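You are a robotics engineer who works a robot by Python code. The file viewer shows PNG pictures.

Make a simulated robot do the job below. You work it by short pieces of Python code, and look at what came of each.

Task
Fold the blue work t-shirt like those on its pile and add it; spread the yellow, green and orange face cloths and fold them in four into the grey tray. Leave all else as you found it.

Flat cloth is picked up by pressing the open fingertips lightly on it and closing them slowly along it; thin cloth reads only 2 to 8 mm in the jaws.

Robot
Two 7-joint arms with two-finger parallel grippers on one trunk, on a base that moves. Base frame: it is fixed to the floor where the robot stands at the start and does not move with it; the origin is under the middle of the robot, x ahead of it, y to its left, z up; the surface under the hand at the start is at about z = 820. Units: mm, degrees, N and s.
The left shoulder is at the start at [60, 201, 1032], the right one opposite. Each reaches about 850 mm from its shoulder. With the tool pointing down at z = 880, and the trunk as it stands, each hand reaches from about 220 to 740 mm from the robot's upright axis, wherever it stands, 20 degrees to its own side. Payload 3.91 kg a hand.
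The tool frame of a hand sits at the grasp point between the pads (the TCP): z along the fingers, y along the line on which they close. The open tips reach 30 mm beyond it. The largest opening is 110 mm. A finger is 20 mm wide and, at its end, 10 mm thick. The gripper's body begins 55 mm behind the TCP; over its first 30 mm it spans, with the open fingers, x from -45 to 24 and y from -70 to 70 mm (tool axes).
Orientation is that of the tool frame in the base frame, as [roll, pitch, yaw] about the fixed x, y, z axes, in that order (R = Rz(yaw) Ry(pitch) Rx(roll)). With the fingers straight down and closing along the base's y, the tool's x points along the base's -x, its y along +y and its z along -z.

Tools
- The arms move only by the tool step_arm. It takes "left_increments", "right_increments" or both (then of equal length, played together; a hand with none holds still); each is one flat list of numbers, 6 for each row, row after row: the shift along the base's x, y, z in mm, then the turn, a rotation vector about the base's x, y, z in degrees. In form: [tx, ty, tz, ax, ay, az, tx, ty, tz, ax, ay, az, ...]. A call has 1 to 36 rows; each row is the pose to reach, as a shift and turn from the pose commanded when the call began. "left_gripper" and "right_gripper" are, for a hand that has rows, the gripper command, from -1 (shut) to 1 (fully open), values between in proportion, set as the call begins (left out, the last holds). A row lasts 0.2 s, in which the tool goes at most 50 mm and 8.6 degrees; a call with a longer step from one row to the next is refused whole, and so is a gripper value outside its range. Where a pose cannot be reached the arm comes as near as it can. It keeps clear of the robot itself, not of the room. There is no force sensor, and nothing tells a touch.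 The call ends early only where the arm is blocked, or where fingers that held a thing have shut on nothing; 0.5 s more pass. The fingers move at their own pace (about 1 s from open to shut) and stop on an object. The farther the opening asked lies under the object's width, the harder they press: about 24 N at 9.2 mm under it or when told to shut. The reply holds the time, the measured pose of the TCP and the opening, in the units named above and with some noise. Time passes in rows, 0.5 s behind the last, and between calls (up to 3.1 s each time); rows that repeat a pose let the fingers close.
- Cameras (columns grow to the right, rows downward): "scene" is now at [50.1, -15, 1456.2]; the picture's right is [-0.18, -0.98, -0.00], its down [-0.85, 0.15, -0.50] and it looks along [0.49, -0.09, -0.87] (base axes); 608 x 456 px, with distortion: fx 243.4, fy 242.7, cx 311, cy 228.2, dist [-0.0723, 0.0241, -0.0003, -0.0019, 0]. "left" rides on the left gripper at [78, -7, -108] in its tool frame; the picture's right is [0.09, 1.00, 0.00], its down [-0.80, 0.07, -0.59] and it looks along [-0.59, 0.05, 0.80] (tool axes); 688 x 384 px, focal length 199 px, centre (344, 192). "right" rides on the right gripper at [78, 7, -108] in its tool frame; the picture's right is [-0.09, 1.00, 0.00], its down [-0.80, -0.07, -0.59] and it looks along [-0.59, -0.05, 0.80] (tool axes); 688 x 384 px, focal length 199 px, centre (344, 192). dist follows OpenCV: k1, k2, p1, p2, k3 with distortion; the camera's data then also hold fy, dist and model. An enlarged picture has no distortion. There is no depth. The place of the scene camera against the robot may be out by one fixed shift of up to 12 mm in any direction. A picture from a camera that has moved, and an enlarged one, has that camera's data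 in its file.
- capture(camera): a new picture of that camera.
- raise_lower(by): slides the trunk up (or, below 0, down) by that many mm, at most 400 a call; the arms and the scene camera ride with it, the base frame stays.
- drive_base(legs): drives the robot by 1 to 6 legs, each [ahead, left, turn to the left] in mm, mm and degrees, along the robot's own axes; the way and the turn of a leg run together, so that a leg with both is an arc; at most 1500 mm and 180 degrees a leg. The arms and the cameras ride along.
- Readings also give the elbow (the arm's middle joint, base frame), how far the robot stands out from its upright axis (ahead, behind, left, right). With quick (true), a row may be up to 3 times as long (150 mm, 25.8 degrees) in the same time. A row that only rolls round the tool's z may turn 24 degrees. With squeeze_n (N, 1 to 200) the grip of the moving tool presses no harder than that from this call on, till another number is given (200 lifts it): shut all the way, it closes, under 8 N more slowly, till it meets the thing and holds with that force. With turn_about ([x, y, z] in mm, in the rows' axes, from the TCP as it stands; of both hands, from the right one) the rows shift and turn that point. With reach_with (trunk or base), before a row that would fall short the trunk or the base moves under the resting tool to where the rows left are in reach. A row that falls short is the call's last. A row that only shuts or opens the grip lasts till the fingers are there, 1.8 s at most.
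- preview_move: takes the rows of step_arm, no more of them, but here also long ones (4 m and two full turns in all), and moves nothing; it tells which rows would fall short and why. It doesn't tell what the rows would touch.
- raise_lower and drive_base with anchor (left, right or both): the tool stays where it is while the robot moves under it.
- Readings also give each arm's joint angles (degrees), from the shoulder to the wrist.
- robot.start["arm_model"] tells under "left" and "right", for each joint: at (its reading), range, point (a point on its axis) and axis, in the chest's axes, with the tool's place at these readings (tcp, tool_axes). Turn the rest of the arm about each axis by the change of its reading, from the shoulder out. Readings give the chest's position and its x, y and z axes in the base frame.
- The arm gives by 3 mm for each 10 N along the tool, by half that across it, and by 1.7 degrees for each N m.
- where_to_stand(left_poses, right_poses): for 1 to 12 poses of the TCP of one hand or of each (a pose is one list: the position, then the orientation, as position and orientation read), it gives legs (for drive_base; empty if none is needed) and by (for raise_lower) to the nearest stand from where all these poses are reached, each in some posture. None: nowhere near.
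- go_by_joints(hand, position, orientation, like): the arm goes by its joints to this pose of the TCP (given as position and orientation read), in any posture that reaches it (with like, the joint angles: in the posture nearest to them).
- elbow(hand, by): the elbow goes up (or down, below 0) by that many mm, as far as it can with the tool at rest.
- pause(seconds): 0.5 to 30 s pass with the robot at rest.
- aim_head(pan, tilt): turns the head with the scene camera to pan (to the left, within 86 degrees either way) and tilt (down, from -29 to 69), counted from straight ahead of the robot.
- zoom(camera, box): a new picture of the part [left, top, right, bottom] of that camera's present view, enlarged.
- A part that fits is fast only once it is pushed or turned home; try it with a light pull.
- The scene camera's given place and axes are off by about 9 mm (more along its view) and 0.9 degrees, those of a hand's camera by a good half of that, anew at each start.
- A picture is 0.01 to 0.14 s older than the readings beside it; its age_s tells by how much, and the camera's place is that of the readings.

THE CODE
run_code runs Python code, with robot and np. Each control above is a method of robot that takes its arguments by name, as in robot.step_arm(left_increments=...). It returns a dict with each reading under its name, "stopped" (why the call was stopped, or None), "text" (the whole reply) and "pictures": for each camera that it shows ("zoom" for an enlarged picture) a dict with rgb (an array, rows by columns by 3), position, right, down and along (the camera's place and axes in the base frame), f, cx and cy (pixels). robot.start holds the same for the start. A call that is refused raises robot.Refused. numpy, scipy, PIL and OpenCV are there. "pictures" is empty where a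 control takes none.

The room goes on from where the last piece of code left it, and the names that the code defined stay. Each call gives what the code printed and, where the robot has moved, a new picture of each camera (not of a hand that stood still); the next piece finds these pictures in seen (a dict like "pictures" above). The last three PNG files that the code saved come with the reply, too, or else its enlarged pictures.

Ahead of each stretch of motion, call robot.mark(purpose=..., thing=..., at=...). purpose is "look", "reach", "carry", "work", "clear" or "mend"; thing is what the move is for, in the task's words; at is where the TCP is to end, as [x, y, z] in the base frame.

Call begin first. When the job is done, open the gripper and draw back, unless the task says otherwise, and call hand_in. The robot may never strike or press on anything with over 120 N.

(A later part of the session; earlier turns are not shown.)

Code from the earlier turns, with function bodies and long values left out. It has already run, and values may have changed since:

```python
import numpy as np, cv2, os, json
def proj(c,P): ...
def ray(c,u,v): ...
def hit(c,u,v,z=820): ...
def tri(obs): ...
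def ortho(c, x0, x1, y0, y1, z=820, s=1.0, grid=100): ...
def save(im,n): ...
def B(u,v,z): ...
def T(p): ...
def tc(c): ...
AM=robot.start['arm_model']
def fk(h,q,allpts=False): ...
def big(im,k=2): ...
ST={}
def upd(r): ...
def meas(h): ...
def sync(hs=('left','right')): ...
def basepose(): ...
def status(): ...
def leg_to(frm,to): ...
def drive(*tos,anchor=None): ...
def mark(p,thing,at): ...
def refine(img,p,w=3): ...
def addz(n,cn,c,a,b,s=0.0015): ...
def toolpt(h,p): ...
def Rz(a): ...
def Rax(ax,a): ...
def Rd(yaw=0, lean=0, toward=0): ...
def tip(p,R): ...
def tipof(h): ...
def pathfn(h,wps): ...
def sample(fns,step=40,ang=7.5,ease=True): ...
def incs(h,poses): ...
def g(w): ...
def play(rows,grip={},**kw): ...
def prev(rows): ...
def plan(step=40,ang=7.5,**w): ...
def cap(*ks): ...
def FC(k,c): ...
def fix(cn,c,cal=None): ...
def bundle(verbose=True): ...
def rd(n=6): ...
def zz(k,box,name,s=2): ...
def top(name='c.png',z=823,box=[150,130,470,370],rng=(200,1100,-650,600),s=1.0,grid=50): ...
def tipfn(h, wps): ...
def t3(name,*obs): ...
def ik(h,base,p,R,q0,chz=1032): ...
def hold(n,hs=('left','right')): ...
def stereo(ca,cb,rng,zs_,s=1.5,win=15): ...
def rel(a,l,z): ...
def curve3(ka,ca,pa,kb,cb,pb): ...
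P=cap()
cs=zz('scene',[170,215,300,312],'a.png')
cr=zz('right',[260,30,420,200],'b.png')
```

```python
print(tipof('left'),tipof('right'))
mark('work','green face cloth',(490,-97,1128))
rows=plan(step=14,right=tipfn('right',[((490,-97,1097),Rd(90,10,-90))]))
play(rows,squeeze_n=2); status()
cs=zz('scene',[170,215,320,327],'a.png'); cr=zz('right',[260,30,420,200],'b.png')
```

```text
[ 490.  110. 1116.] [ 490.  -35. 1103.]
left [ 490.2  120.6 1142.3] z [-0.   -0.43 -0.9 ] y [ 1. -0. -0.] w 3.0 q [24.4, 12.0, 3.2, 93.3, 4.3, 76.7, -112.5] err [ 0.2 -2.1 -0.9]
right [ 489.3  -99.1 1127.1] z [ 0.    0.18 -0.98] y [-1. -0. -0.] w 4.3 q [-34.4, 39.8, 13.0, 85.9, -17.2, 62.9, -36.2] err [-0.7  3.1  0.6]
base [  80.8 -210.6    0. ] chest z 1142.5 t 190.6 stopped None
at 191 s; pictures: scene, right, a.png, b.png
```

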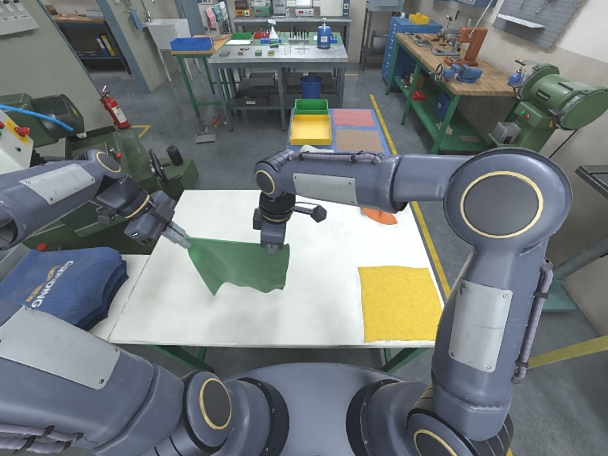

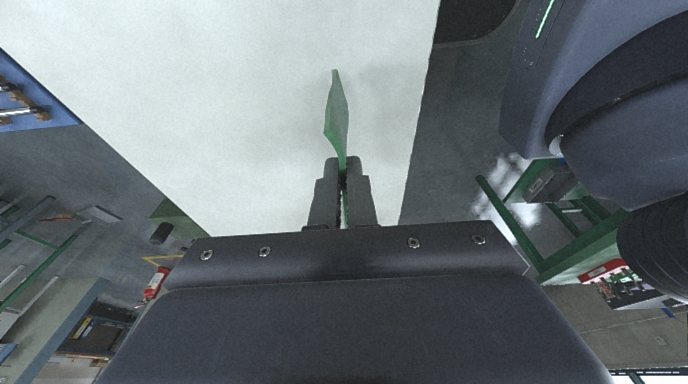

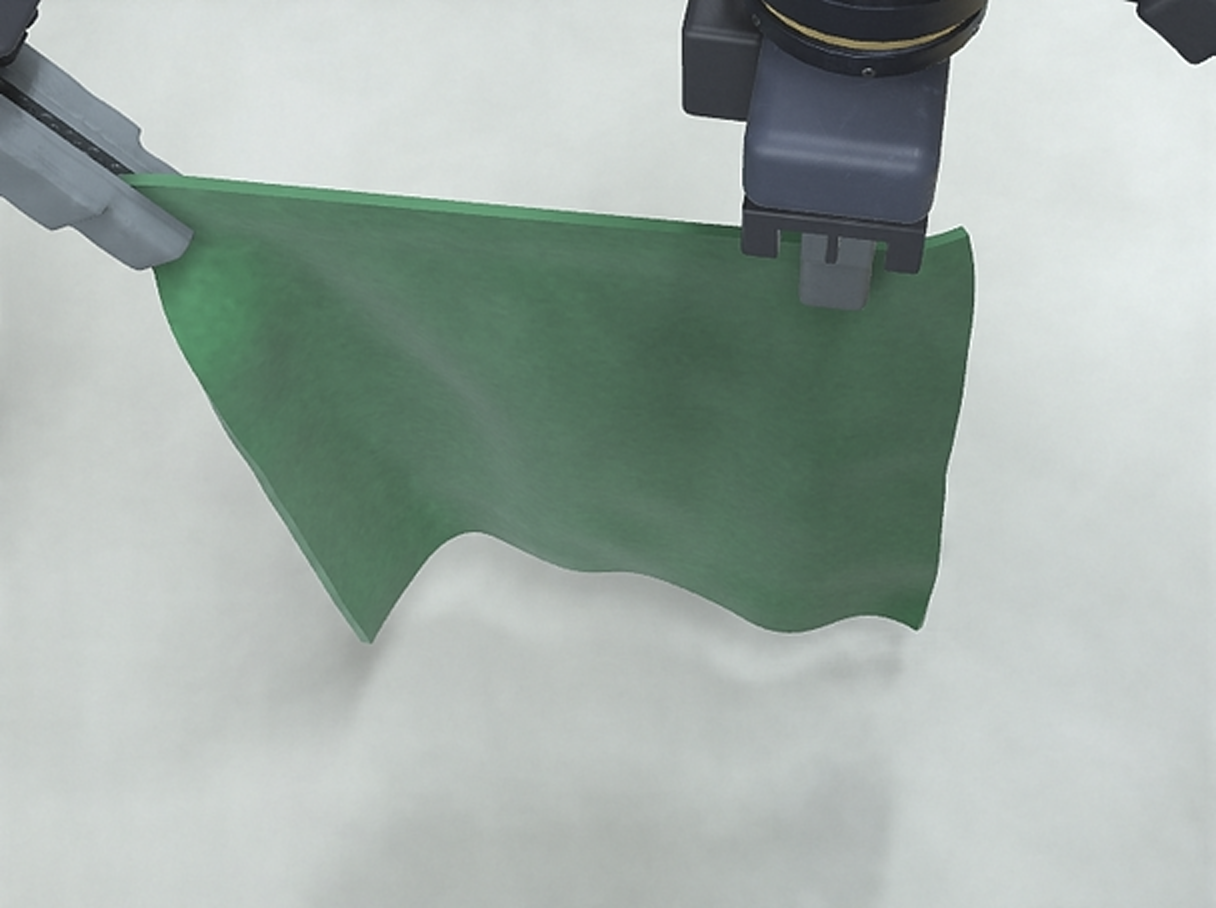

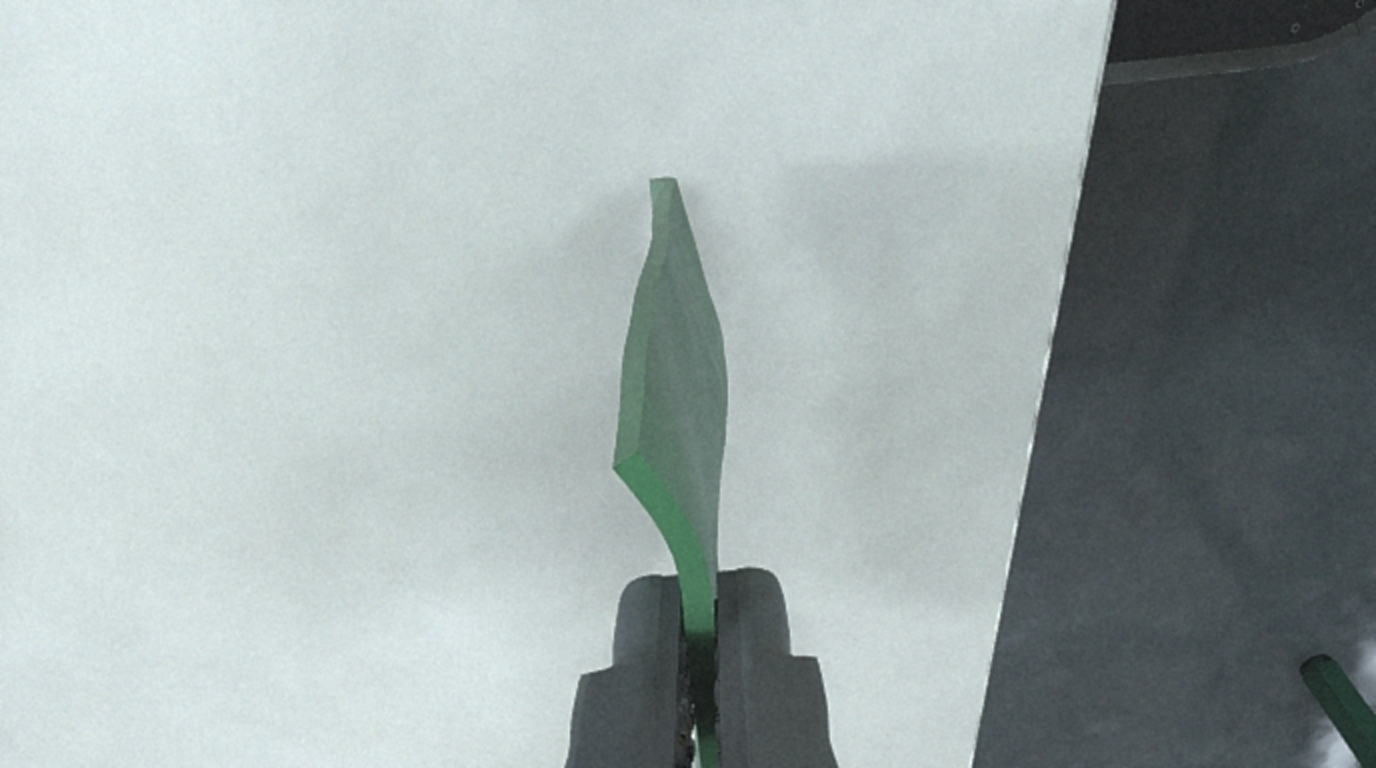

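```python
print(np.round(AM['left']['point'],0), AM['left']['range'])
def Ln(a,toward=180):
    t=np.radians(toward);return Rax((-np.sin(t),np.cos(t),0),a)
def chk(h,base,wps,chz,q0=None):
    q=np.array(ST[h+'_joint angles'] if q0 is None else q0,float)
    for p,R in wps:
        P_,R_=tip(p,R);q,e=ik(h,base,P_,R_,q,chz);print(h,np.round(p),q.round(0),round(e,1))
    return q
RL=Rd(-90,28,90);RR=Rd(90,7,-90)
path=[(600,1108,5),(715,1085,10),(670,1020,15),(600,945,22),(520,870,28),(440,834,32)]
for chz in (1142,):
    chk('left',(78,60,0),[((u,350,z),Ln(a)@RL) for u,z,a in path],chz)
    chk('right',(78,60,0),[((u,143,z),Ln(a)@RR) for u,z,a in path],chz)
print('tray')
for base in [(15,430,0),(15,480,0)]:
    chk('left',base,[((490,400,822),Rd(-90,0,90)),((490,250,822),Rd(0)),((500,600,1080),Rd(-30)),((580,960,1000),Rd(-90,10,180)),((430,960,840),Rd(-90,25,180))],1100)
```

```text
[[  59.  147. -151.]
 [  58.  202.    0.]
 [ 102.  200.   92.]
 [ 203.  197.  306.]
 [ 280.  138.  279.]
 [ 442.   14.  222.]
 [ 442.   14.  152.]] [[-129.0, 129.0], [-84.0, 118.0], [-147.0, 147.0], [2.0, 152.0], [-164.0, 164.0], [-115.0, 115.0], [-172.0, 172.0]]
left [ 600  350 1108] [  20.   28.    5.   75.    6.   75. -109.] 0.0
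left [ 715  350 1085] [  17.   47.    6.   48.    6.   79. -108.] 0.0
left [ 670  350 1020] [  23.   40.    8.   73.    9.   58. -118.] 0.0
left [600 350 945] [  37.   37.   15.   97.   14.   35. -135.] 0.0
left [520 350 870] [  62.   44.   31.  113.   12.   15. -153.] 0.0
left [440 350 834] [  83.   51.   39.  124.    4.    6. -165.] 0.0
right [ 600  143 1108] [-30.  49.  10.  65. -22.  71. -47.] 0.0
right [ 715  143 1085] [-27.  66.   8.  36. -24.  77. -57.] 0.0
right [ 670  143 1020] [-28.  58.   5.  66. -28.  53. -47.] 0.0
right [600 143 945] [-40.  56.  -9.  91. -35.  26. -29.] 0.0
right [520 143 870] [ -36.   62.    3.  109. -104.   29.   42.] 0.0
right [440 143 834] [ -39.   71.   10.  119. -123.   46.   69.] 0.0
tray
left [490 400 822] [-37.  65. -16.  86.  -5.  40. -58.] 0.0
left [490 250 822] [-54.  83. -29.  60.  19.  56.  33.] 0.0
left [ 500  600 1080] [-39.  30. -38.  86.  -2.  72. -24.] 0.0
left [ 580  960 1000] [  20.   42.  -21.   52.    3.   68. -126.] 0.0
left [430 960 840] [  59.   34.    9.  100.   11.   17. -157.] 0.0
left [490 400 822] [-40.  69. -15.  79.  -4.  44. -53.] 0.0
left [490 250 822] [-53.  89. -26.  46.  15.  63.  40.] 0.0
left [ 500  600 1080] [-40.  32. -31.  84.  -4.  72. -16.] 0.0
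left [ 580  960 1000] [  16.   38.  -17.   62.   -3.   63. -119.] 0.0
left [430 960 840] [  58.   32.   13.  108.   -3.    9. -141.] 0.0
at 191 s; pictures: none, as the robot has not moved
```

```python
mark('carry','green face cloth',(490,390,1142))
drive((76,55,0)); status()
print(tipof('left'),tipof('right'))
d=tipof('left')-tipof('right');print(d,np.linalg.norm(d))
```

```text
left [ 485.2  381.2 1143.2] z [-0.   -0.43 -0.9 ] y [ 1.   -0.01  0.  ] w 3.0 q [24.2, 11.9, 3.3, 93.4, 4.2, 76.6, -112.3] err [0. 0. 0.]
right [ 484.2  161.4 1127.4] z [ 0.    0.18 -0.98] y [-1. -0. -0.] w 4.3 q [-34.2, 39.7, 13.0, 86.1, -17.1, 62.8, -36.4] err [0. 0. 0.]
base [78.1 54.8 -0.3] chest z 1142.5 t 193.1 stopped None
[ 485.17415132  368.37931255 1116.05518843] [ 484.20215959  166.90886965 1097.9023977 ]
[  0.97199173 201.4704429   18.15279073] 202.28892194358446
at 193 s; pictures: scene, right, left
```

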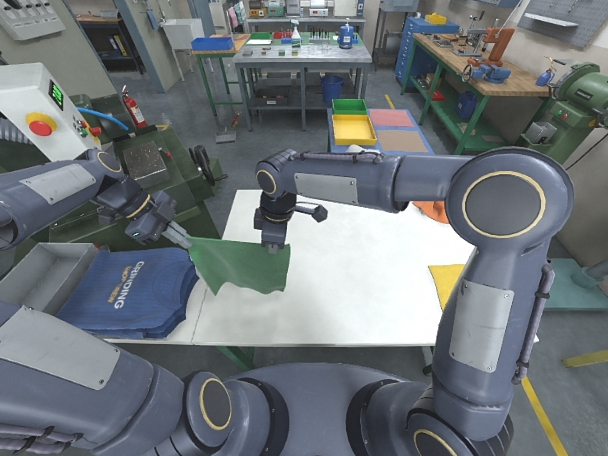

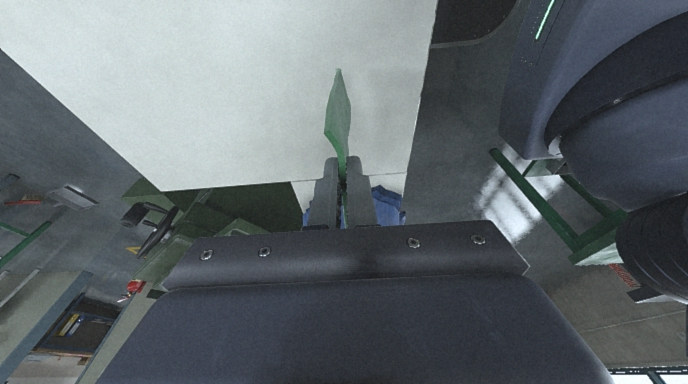

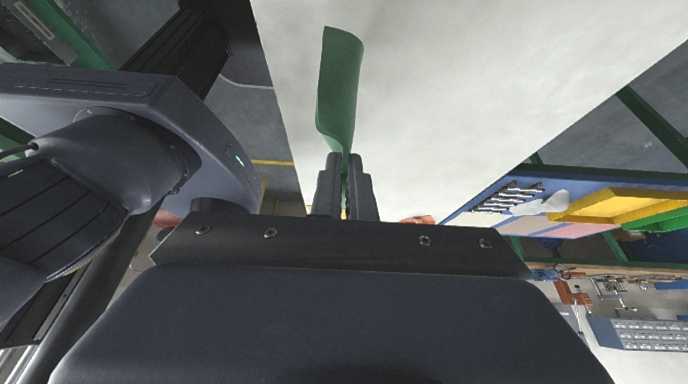

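```python
RL=Rd(-90,28,90);RR=Rd(90,7,-90)
path=[(610,1108,3),(712,1082,8),(672,1020,12),(600,945,17),(520,870,23),(440,836,28)]
vs=[335,312,305,305,305,305]
rows=plan(step=38,left=tipfn('left',[((u,v,z+2),Ln(a)@RL) for (u,z,a),v in zip(path,vs)]),right=tipfn('right',[((u,v-202,z-2),Ln(a)@RR) for (u,z,a),v in zip(path,vs)]))
prev(rows)
for a,b in zip(rows['left'],rows['right']):
    pa=a[0]+30*a[1][:,2];pb=b[0]+30*b[1][:,2];print(pa.round(0),pb.round(0),np.linalg.norm(pa-pb).round(1))
```

```text
18 rows; every row is in reach
[ 503.  363. 1116.] [ 502.  162. 1101.] 202.1
[ 538.  354. 1115.] [ 537.  152. 1104.] 202.0
[ 574.  344. 1113.] [ 573.  142. 1106.] 202.0
[ 609.  335. 1110.] [ 609.  133. 1106.] 202.0
[ 646.  327. 1106.] [ 646.  125. 1103.] 202.0
[ 681.  320. 1099.] [ 681.  118. 1096.] 202.0
[ 712.  312. 1083.] [ 712.  110. 1079.] 202.0
[ 695.  307. 1052.] [ 695.  105. 1048.] 202.0
[ 673.  305. 1024.] [ 673.  103. 1020.] 202.0
[650. 305. 997.] [650. 103. 993.] 202.0
[625. 305. 971.] [625. 103. 967.] 202.0
[599. 305. 946.] [599. 103. 942.] 202.0
[574. 305. 920.] [574. 103. 916.] 202.0
[549. 305. 895.] [549. 103. 891.] 202.0
[521. 305. 873.] [521. 103. 869.] 202.0
[490. 305. 856.] [490. 103. 852.] 202.0
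[457. 305. 842.] [457. 103. 838.] 202.0
[440. 305. 838.] [440. 103. 834.] 202.0
at 196 s; pictures: scene
```

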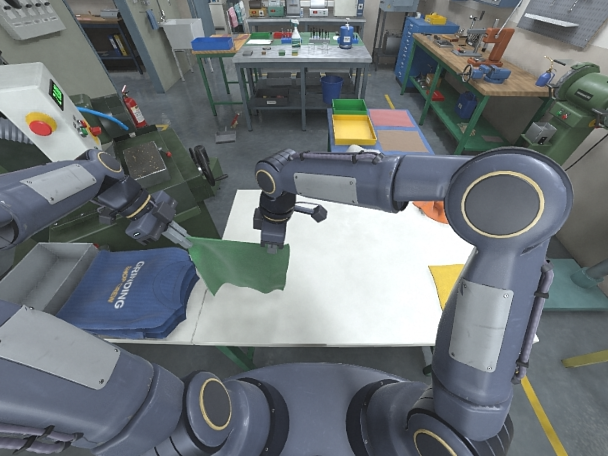

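```python
path=[(610,1108,3),(715,1088,8),(660,1035,12),(590,965,17),(515,885,23),(430,836,28)]
rows=plan(step=36,left=tipfn('left',[((u,v,z+2),Ln(a)@RL) for (u,z,a),v in zip(path,vs)]),right=tipfn('right',[((u,v-202,z-2),Ln(a)@RR) for (u,z,a),v in zip(path,vs)]))
mark('work','green face cloth',(418,315,862))
play(rows,squeeze_n=8); status()
cs=zz('scene',[170,230,330,350],'a.png')
```

```text
left [417.7 319.8 860.8] z [ 0.41 -0.47 -0.78] y [ 0.89 -0.    0.46] w 3.6 q [74.8, 49.4, 34.7, 129.5, 4.9, -0.4, -158.7] err [ 0.1  0.7 -0.6]
right [416.5 101.3 861.4] z [ 0.47  0.13 -0.88] y [-0.88 -0.   -0.47] w 3.9 q [-83.1, 80.2, -38.5, 124.8, -23.3, -20.7, -0.7] err [0.5 1.9 1.1]
base [78.1 55.  -0.3] chest z 1142.5 t 200.5 stopped None
at 200 s; pictures: scene, right, left, a.png
```

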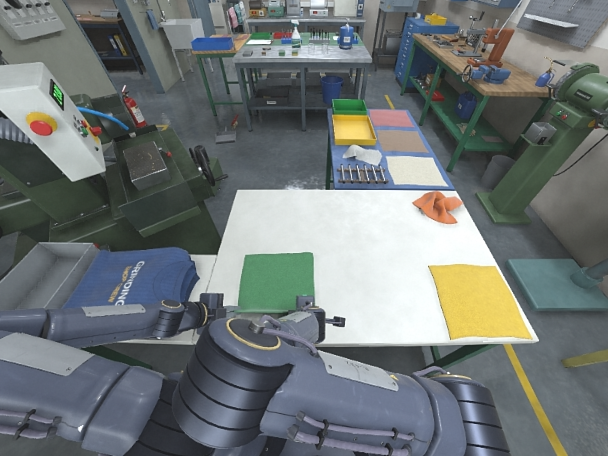

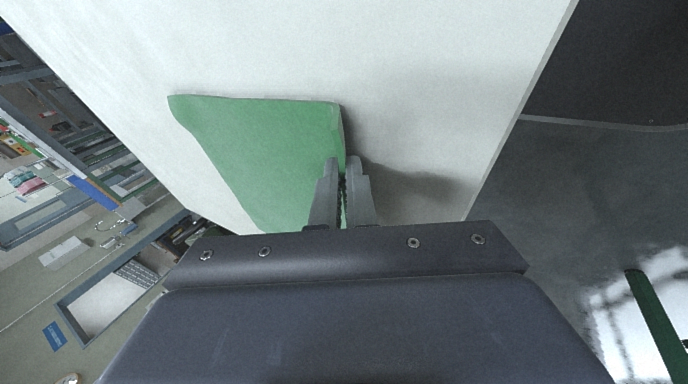

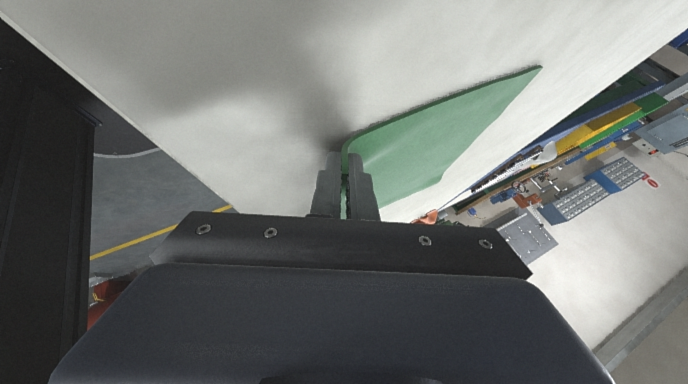

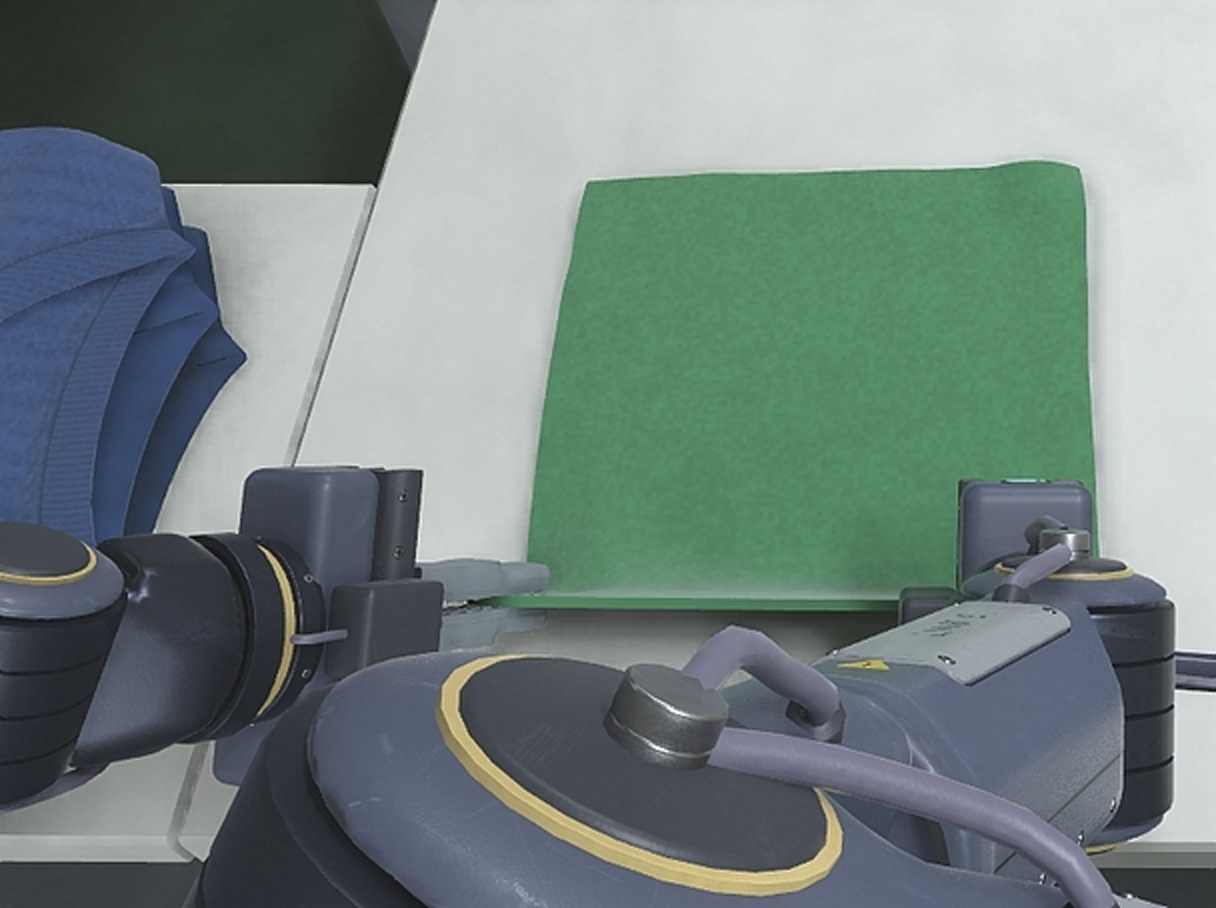

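```python
o1=zz('scene',[400,175,480,235],'a.png')
top('c.png',box=[200,150,560,400],rng=(300,1100,-680,500),s=1.0)
```

```text
at 200 s; pictures: a.png, c.png
```

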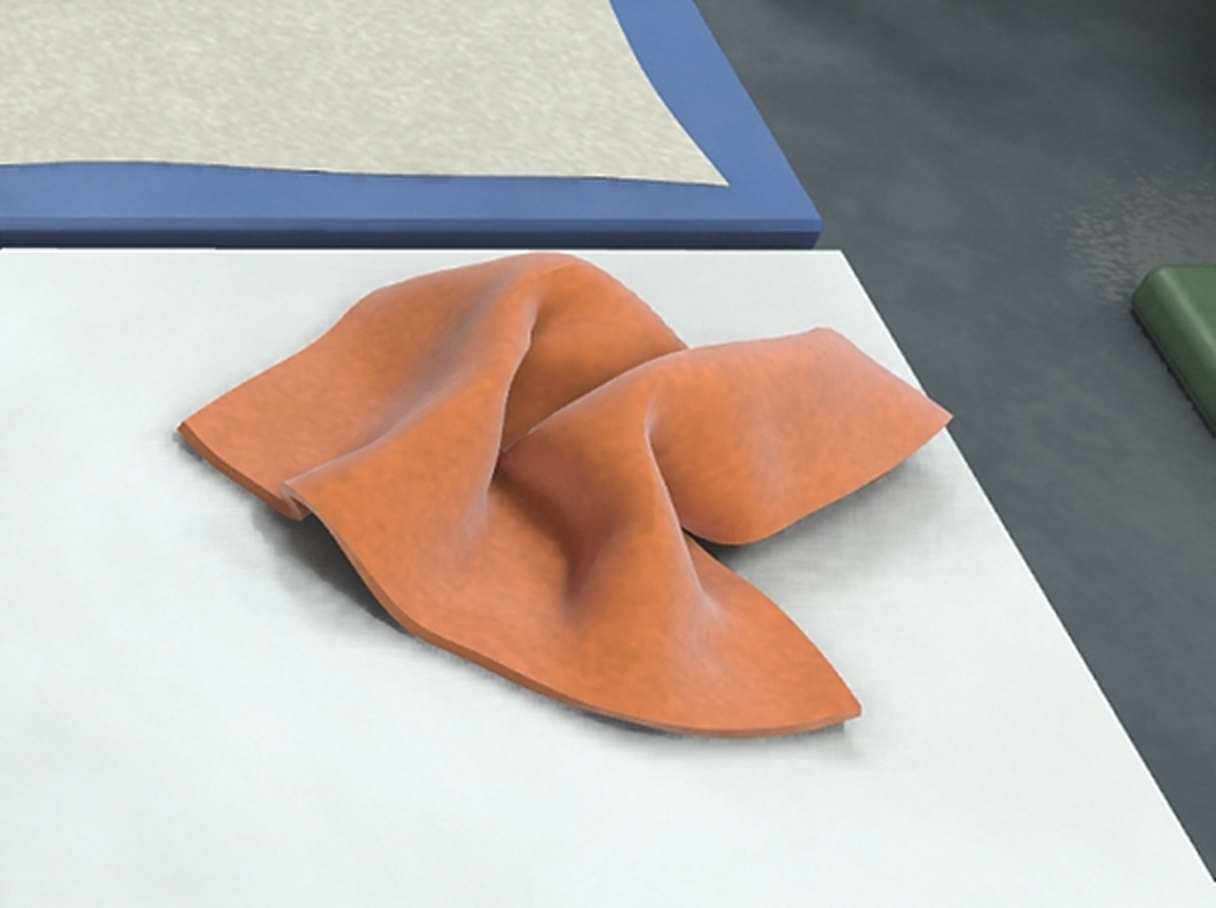

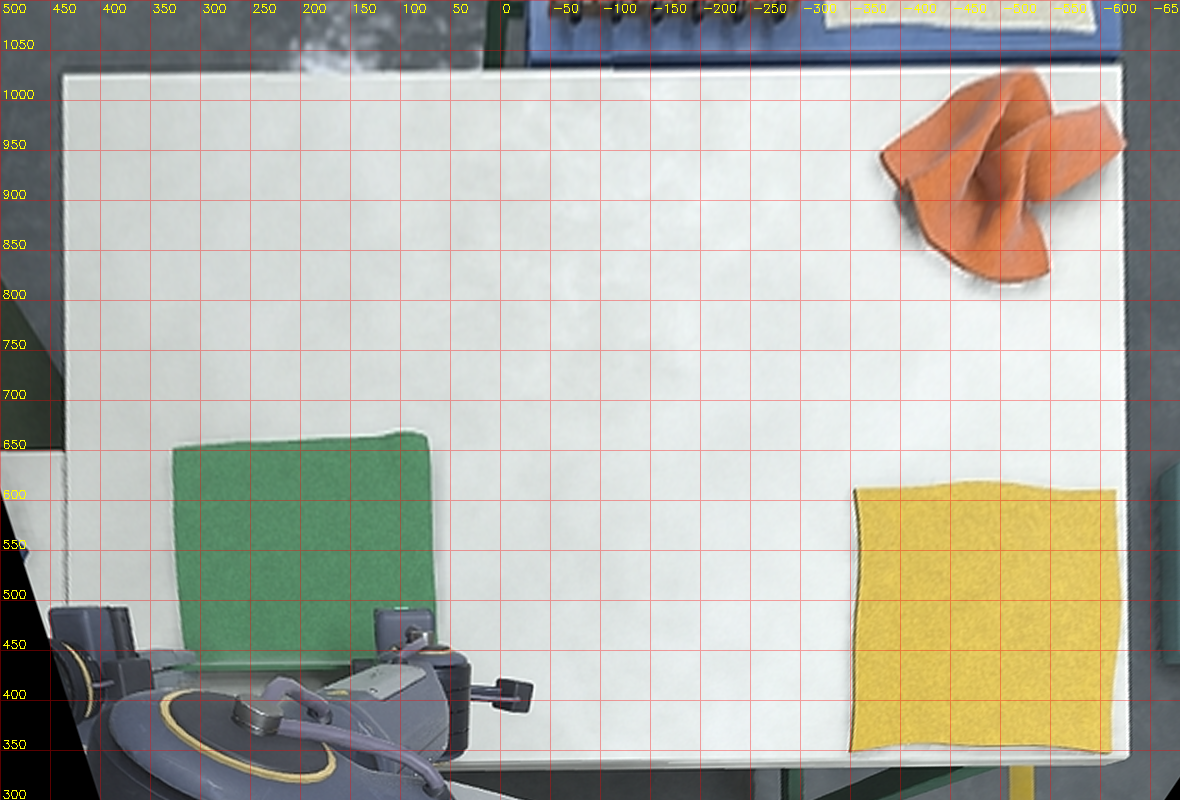

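```python
mark('clear','green face cloth',(480,260,1050))
play(hold(1),grip={'left':20,'right':20},squeeze_n=200)
rows=plan(step=42,left=tipfn('left',[((418,314,872),Ln(24)@RL),((440,305,950),Rd(-75,20,120)),((490,270,1020),Rd(-55,10,130))]),
  right=tipfn('right',[((418,100,870),Ln(24)@RR),((470,10,960),Rd(55,18,180)),((600,-170,1020),Rd(5,18,180))]))
prev(rows)
play(rows); status()
top('c.png',box=[200,150,560,400],rng=(300,1100,-680,500),s=1.0)
```

```text
14 rows; every row is in reach
left [ 486.3  275.3 1049.3] z [ 0.11 -0.13 -0.98] y [0.82 0.57 0.02] w 19.6 q [-3.9, 15.5, -5.6, 116.3, -15.9, 42.4, -46.4] err [-0.4  1.3 -0.2]
right [ 590.7 -167.8 1048.8] z [ 0.31 -0.   -0.95] y [-0.08  1.   -0.03] w 19.9 q [-26.9, 29.4, -32.3, 104.0, -7.7, 32.0, -1.8] err [-0.   2.2  0.3]
base [78.1 55.  -0.3] chest z 1142.7 t 205.2 stopped None
at 205 s; pictures: scene, right, left, c.png
```

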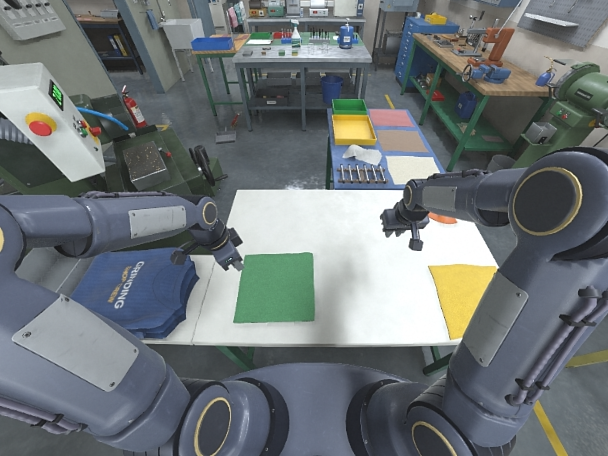

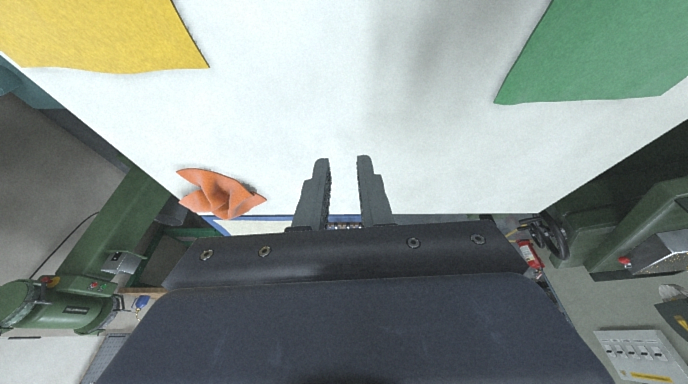

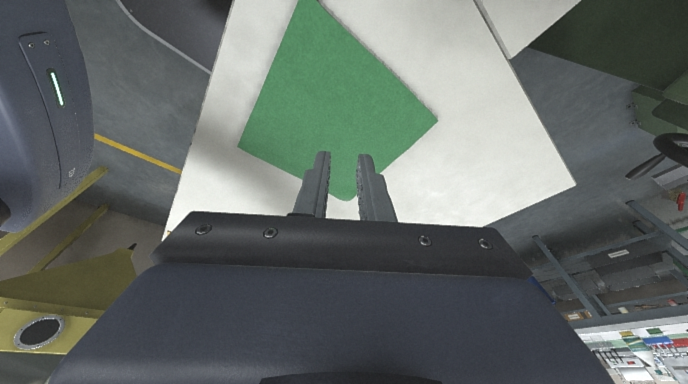

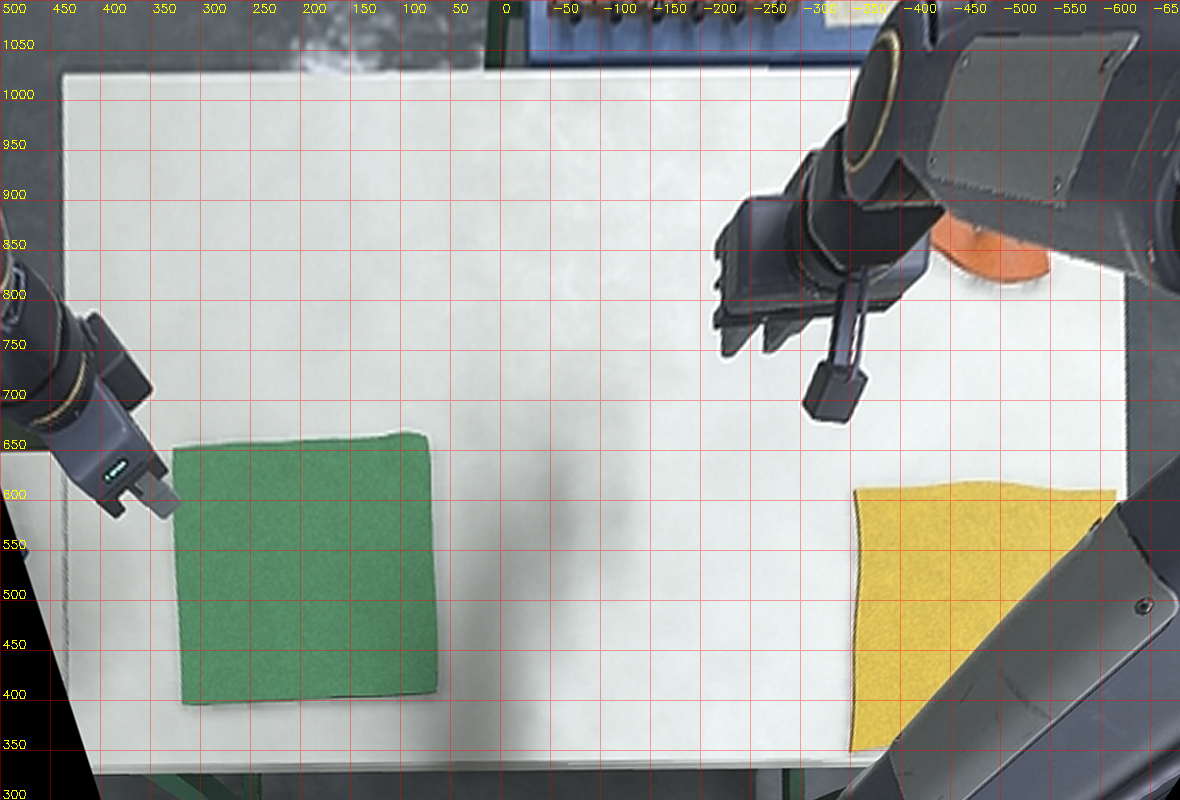

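```python
mark('reach','orange face cloth',(590,-495,1050))
drive((78,-268,0)); status()
P=cap()
save(big(P['right']['rgb'],2),'b.png')
```

```text
left [ 486.5  -45.9 1049. ] z [ 0.11 -0.13 -0.98] y [0.81 0.58 0.02] w 19.6 q [-3.9, 15.5, -5.7, 116.3, -15.9, 42.4, -46.4] err [0. 0. 0.]
right [ 593.7 -488.4 1048.9] z [ 0.31 -0.   -0.95] y [-0.09  1.   -0.03] w 19.9 q [-26.9, 29.4, -32.3, 104.0, -7.7, 32.0, -1.8] err [0. 0. 0.]
base [  79.3 -270.6    0.4] chest z 1142.7 t 207.5 stopped None
at 207 s; pictures: scene, right, left, b.png
```

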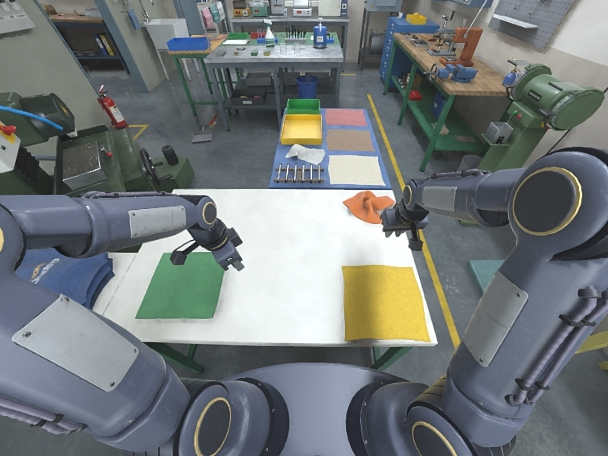

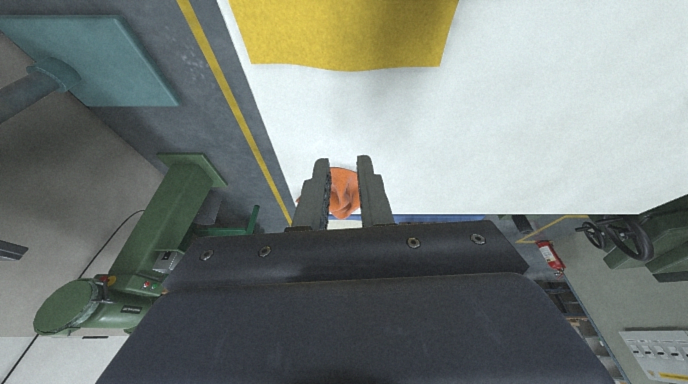

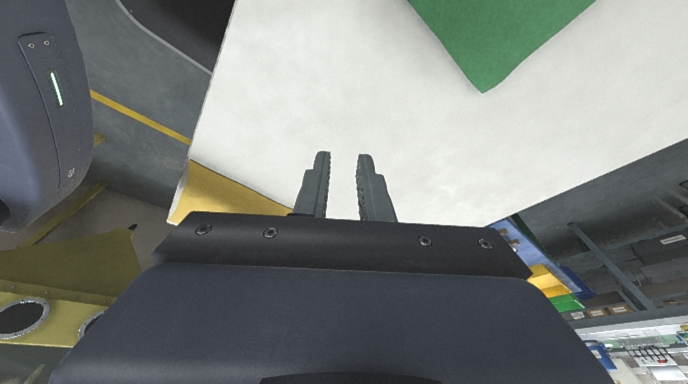

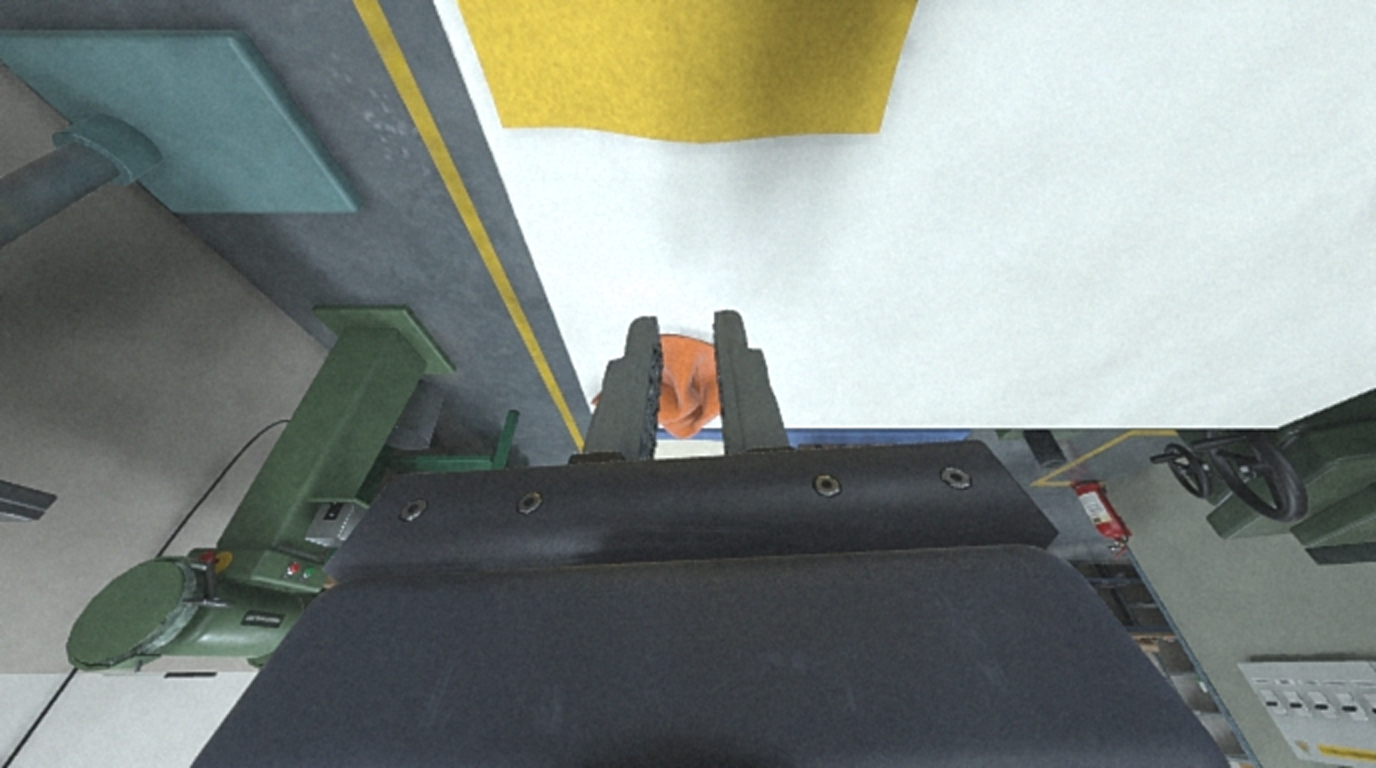

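```python
o2=zz('scene',[330,175,410,235],'a.png')
t3('N',('scene',o1,860,712),('scene',o2,0,0)) if False else None
```

```text
at 207 s; pictures: a.png
```

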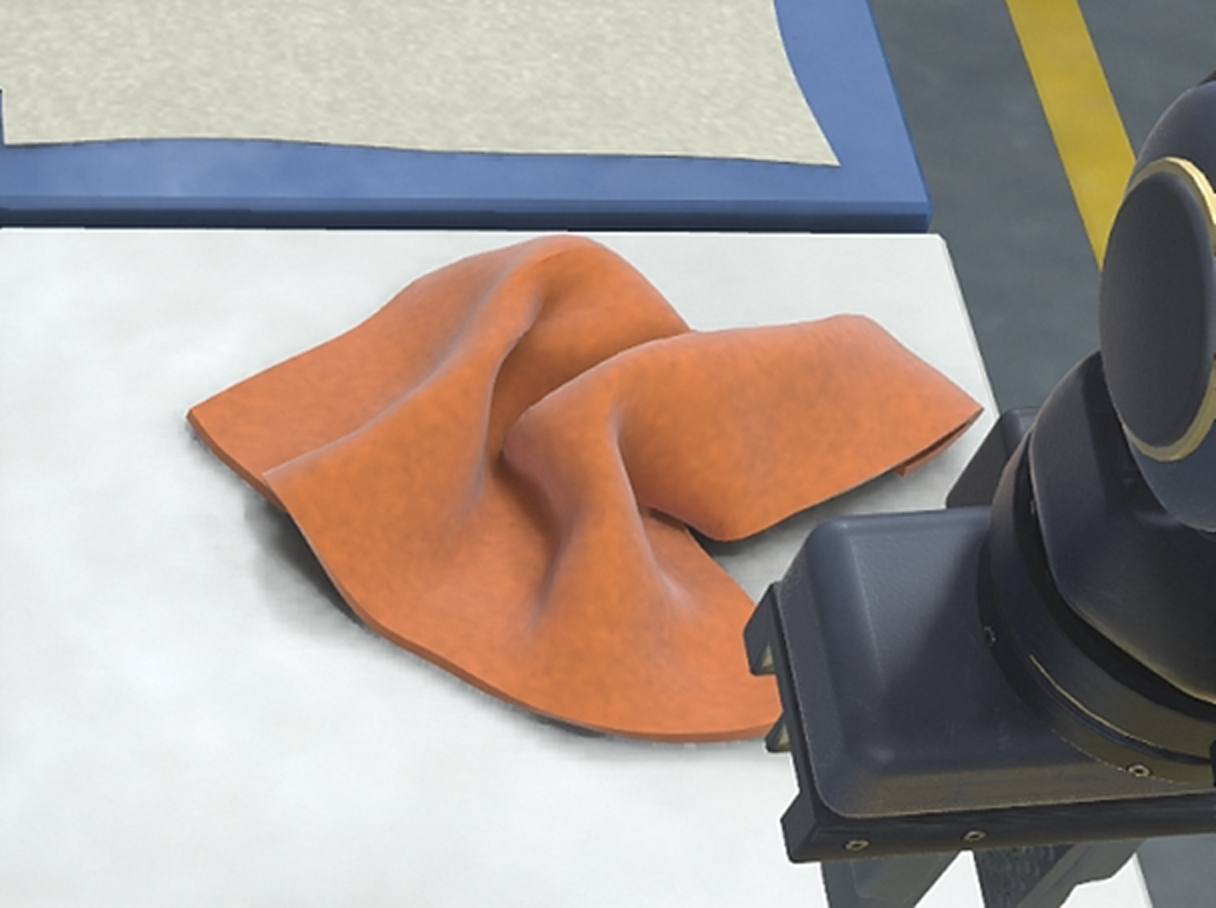

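```python
mark('reach','orange face cloth',(775,-515,905))
rows=plan(step=45,right=tipfn('right',[((700,-505,960),Rd(2,22,180)),((785,-515,878),Rd(0,25,180))]))
play(rows,grip={'right':54},squeeze_n=200); status()
r1=zz('right',[230,90,460,240],'b.png'); o3=zz('scene',[330,175,410,235],'a.png')
```

```text
left [ 486.5  -47.5 1049.2] z [ 0.11 -0.13 -0.98] y [0.81 0.58 0.02] w 19.6 q [-3.9, 15.3, -5.6, 116.5, -15.9, 42.4, -46.4] err [-0.  -1.7  0.2]
right [ 772.5 -515.3  904.8] z [ 0.42  0.   -0.91] y [-0.  1.  0.] w 53.9 q [-3.9, 63.6, -20.4, 65.7, 1.3, 25.4, -6.4] err [ 0.2 -0.3 -0.4]
base [  79.3 -270.9    0.4] chest z 1142.7 t 209.9 stopped None
at 210 s; pictures: scene, right, b.png, a.png
```

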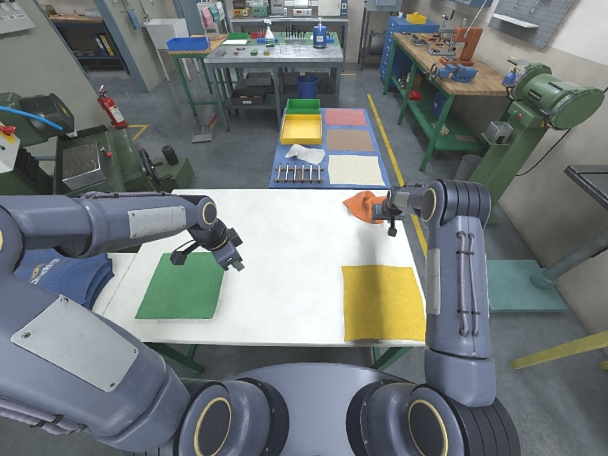

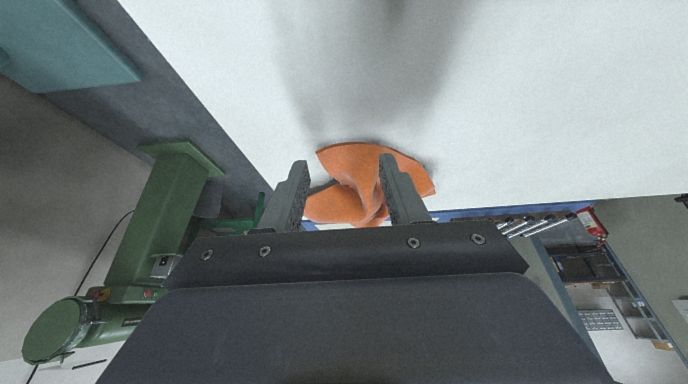

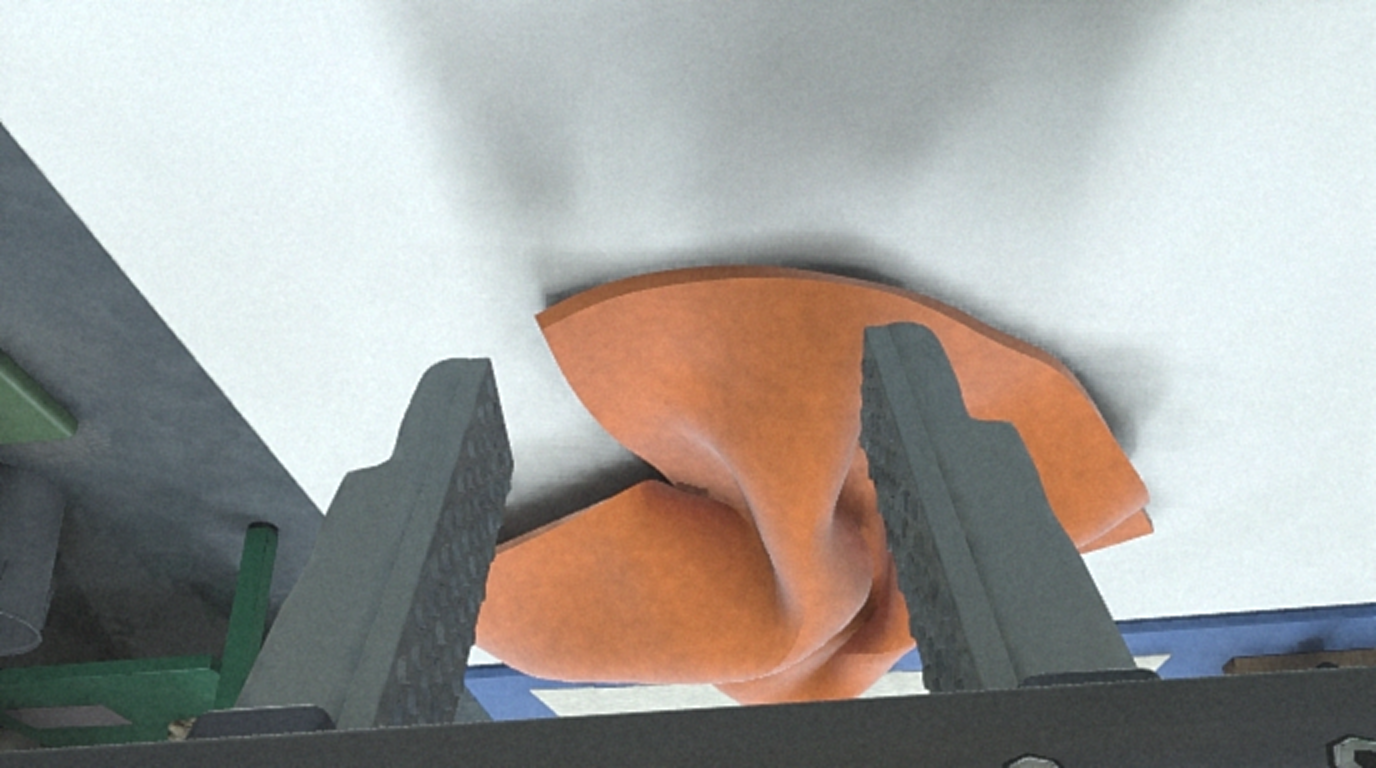

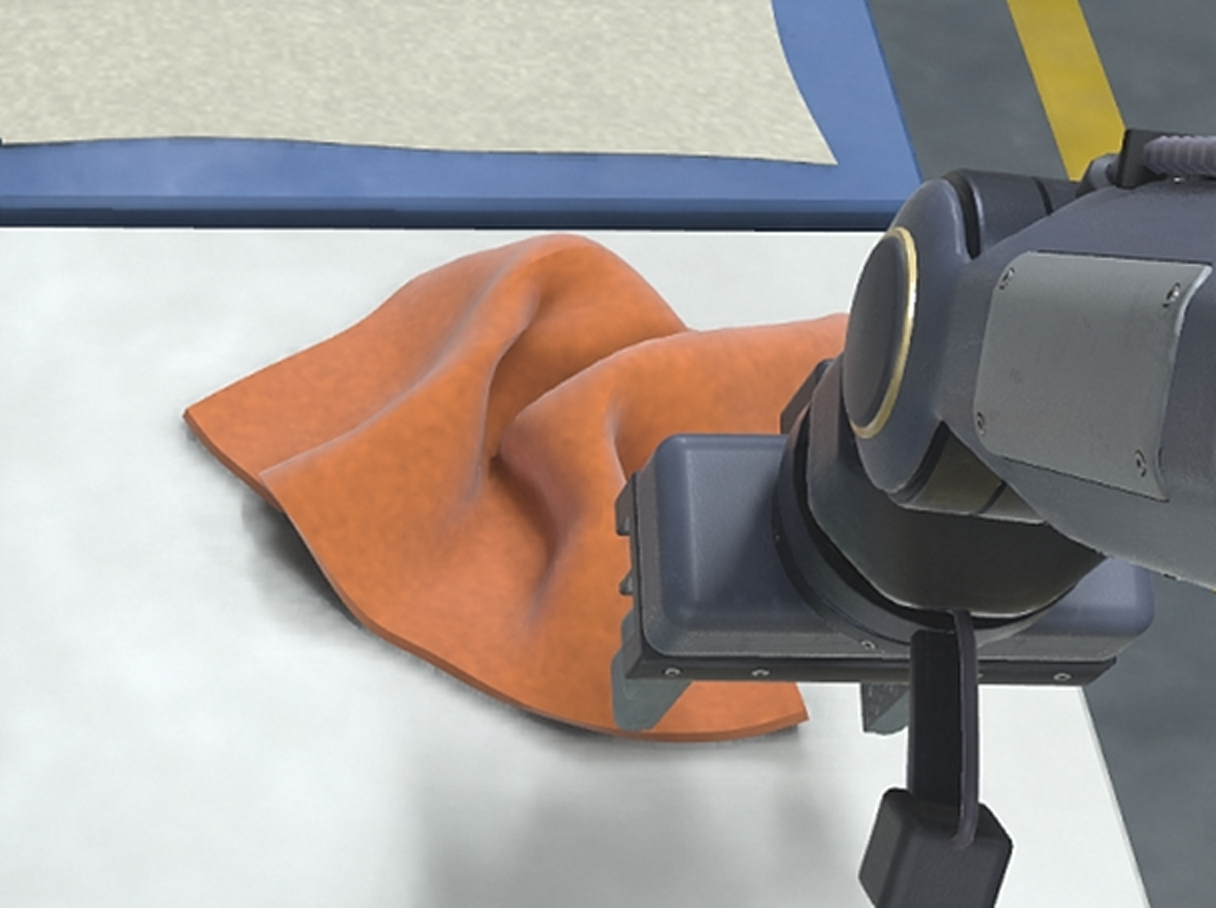

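```python
t3('N',('scene',o1,860,708),('scene',o3,806,710),('right',r1,541,328))
t3('N',('scene',o3,806,710),('right',r1,541,328))
t3('L',('scene',o1,184,424),('scene',o3,190,410),('right',r1,1150,530))
t3('arch',('scene',o1,288,486),('scene',o3,262,474),('right',r1,1147,497))
t3('R',('scene',o1,952,417),('scene',o2,983,410))
a=ortho(FC('right',r1),780,1020,-640,-360,z=826,s=0.4,grid=20);b=ortho(FC('scene',o1),780,1020,-640,-360,z=826,s=0.4,grid=20)
save(np.hstack([a,b]),'c.png')
```

```text
N [ 825. -546.  827.] [0.1 0.4 0.4]
N [ 826. -547.  826.] [0.3 0.3]
L [ 945. -381.  825.] [0.6 0.1 0.6]
arch [ 905. -398.  836.] [0.2 1.  1.2]
R [ 941. -616.  834.] [0.3 0.3]
at 210 s; pictures: c.png
```

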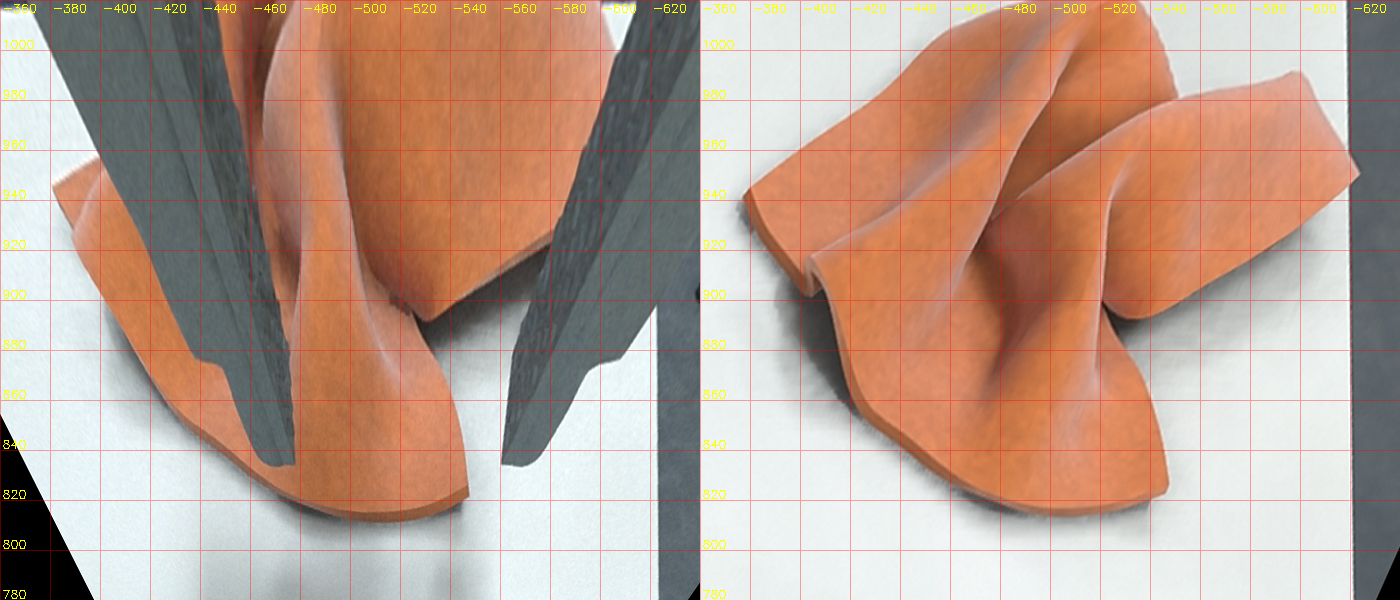

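```python
Rp=Rd(0,25,180)
mark('reach','orange face cloth',(826,-514,852))
rows=plan(step=22,right=tipfn('right',[((828,-514,848),Rp),((838,-514,824.5),Rp)]))
prev(rows)
play(rows,grip={'right':46},squeeze_n=200); status()
r2=zz('right',[230,90,460,240],'b.png')
```

```text
5 rows; every row is in reach
left [ 486.   -47.5 1049.3] z [ 0.11 -0.13 -0.98] y [0.81 0.58 0.02] w 19.6 q [-3.9, 15.4, -5.7, 116.5, -15.9, 42.3, -46.4] err [-0.5 -1.6  0.3]
right [ 825.6 -514.6  854.4] z [ 0.42  0.   -0.91] y [-0.  1.  0.] w 45.9 q [1.0, 78.1, -19.2, 42.7, 1.7, 33.0, -6.0] err [ 0.3 -0.6  2.7]
base [  79.3 -270.9    0.4] chest z 1142.8 t 211.3 stopped None
at 211 s; pictures: scene, right, b.png
```

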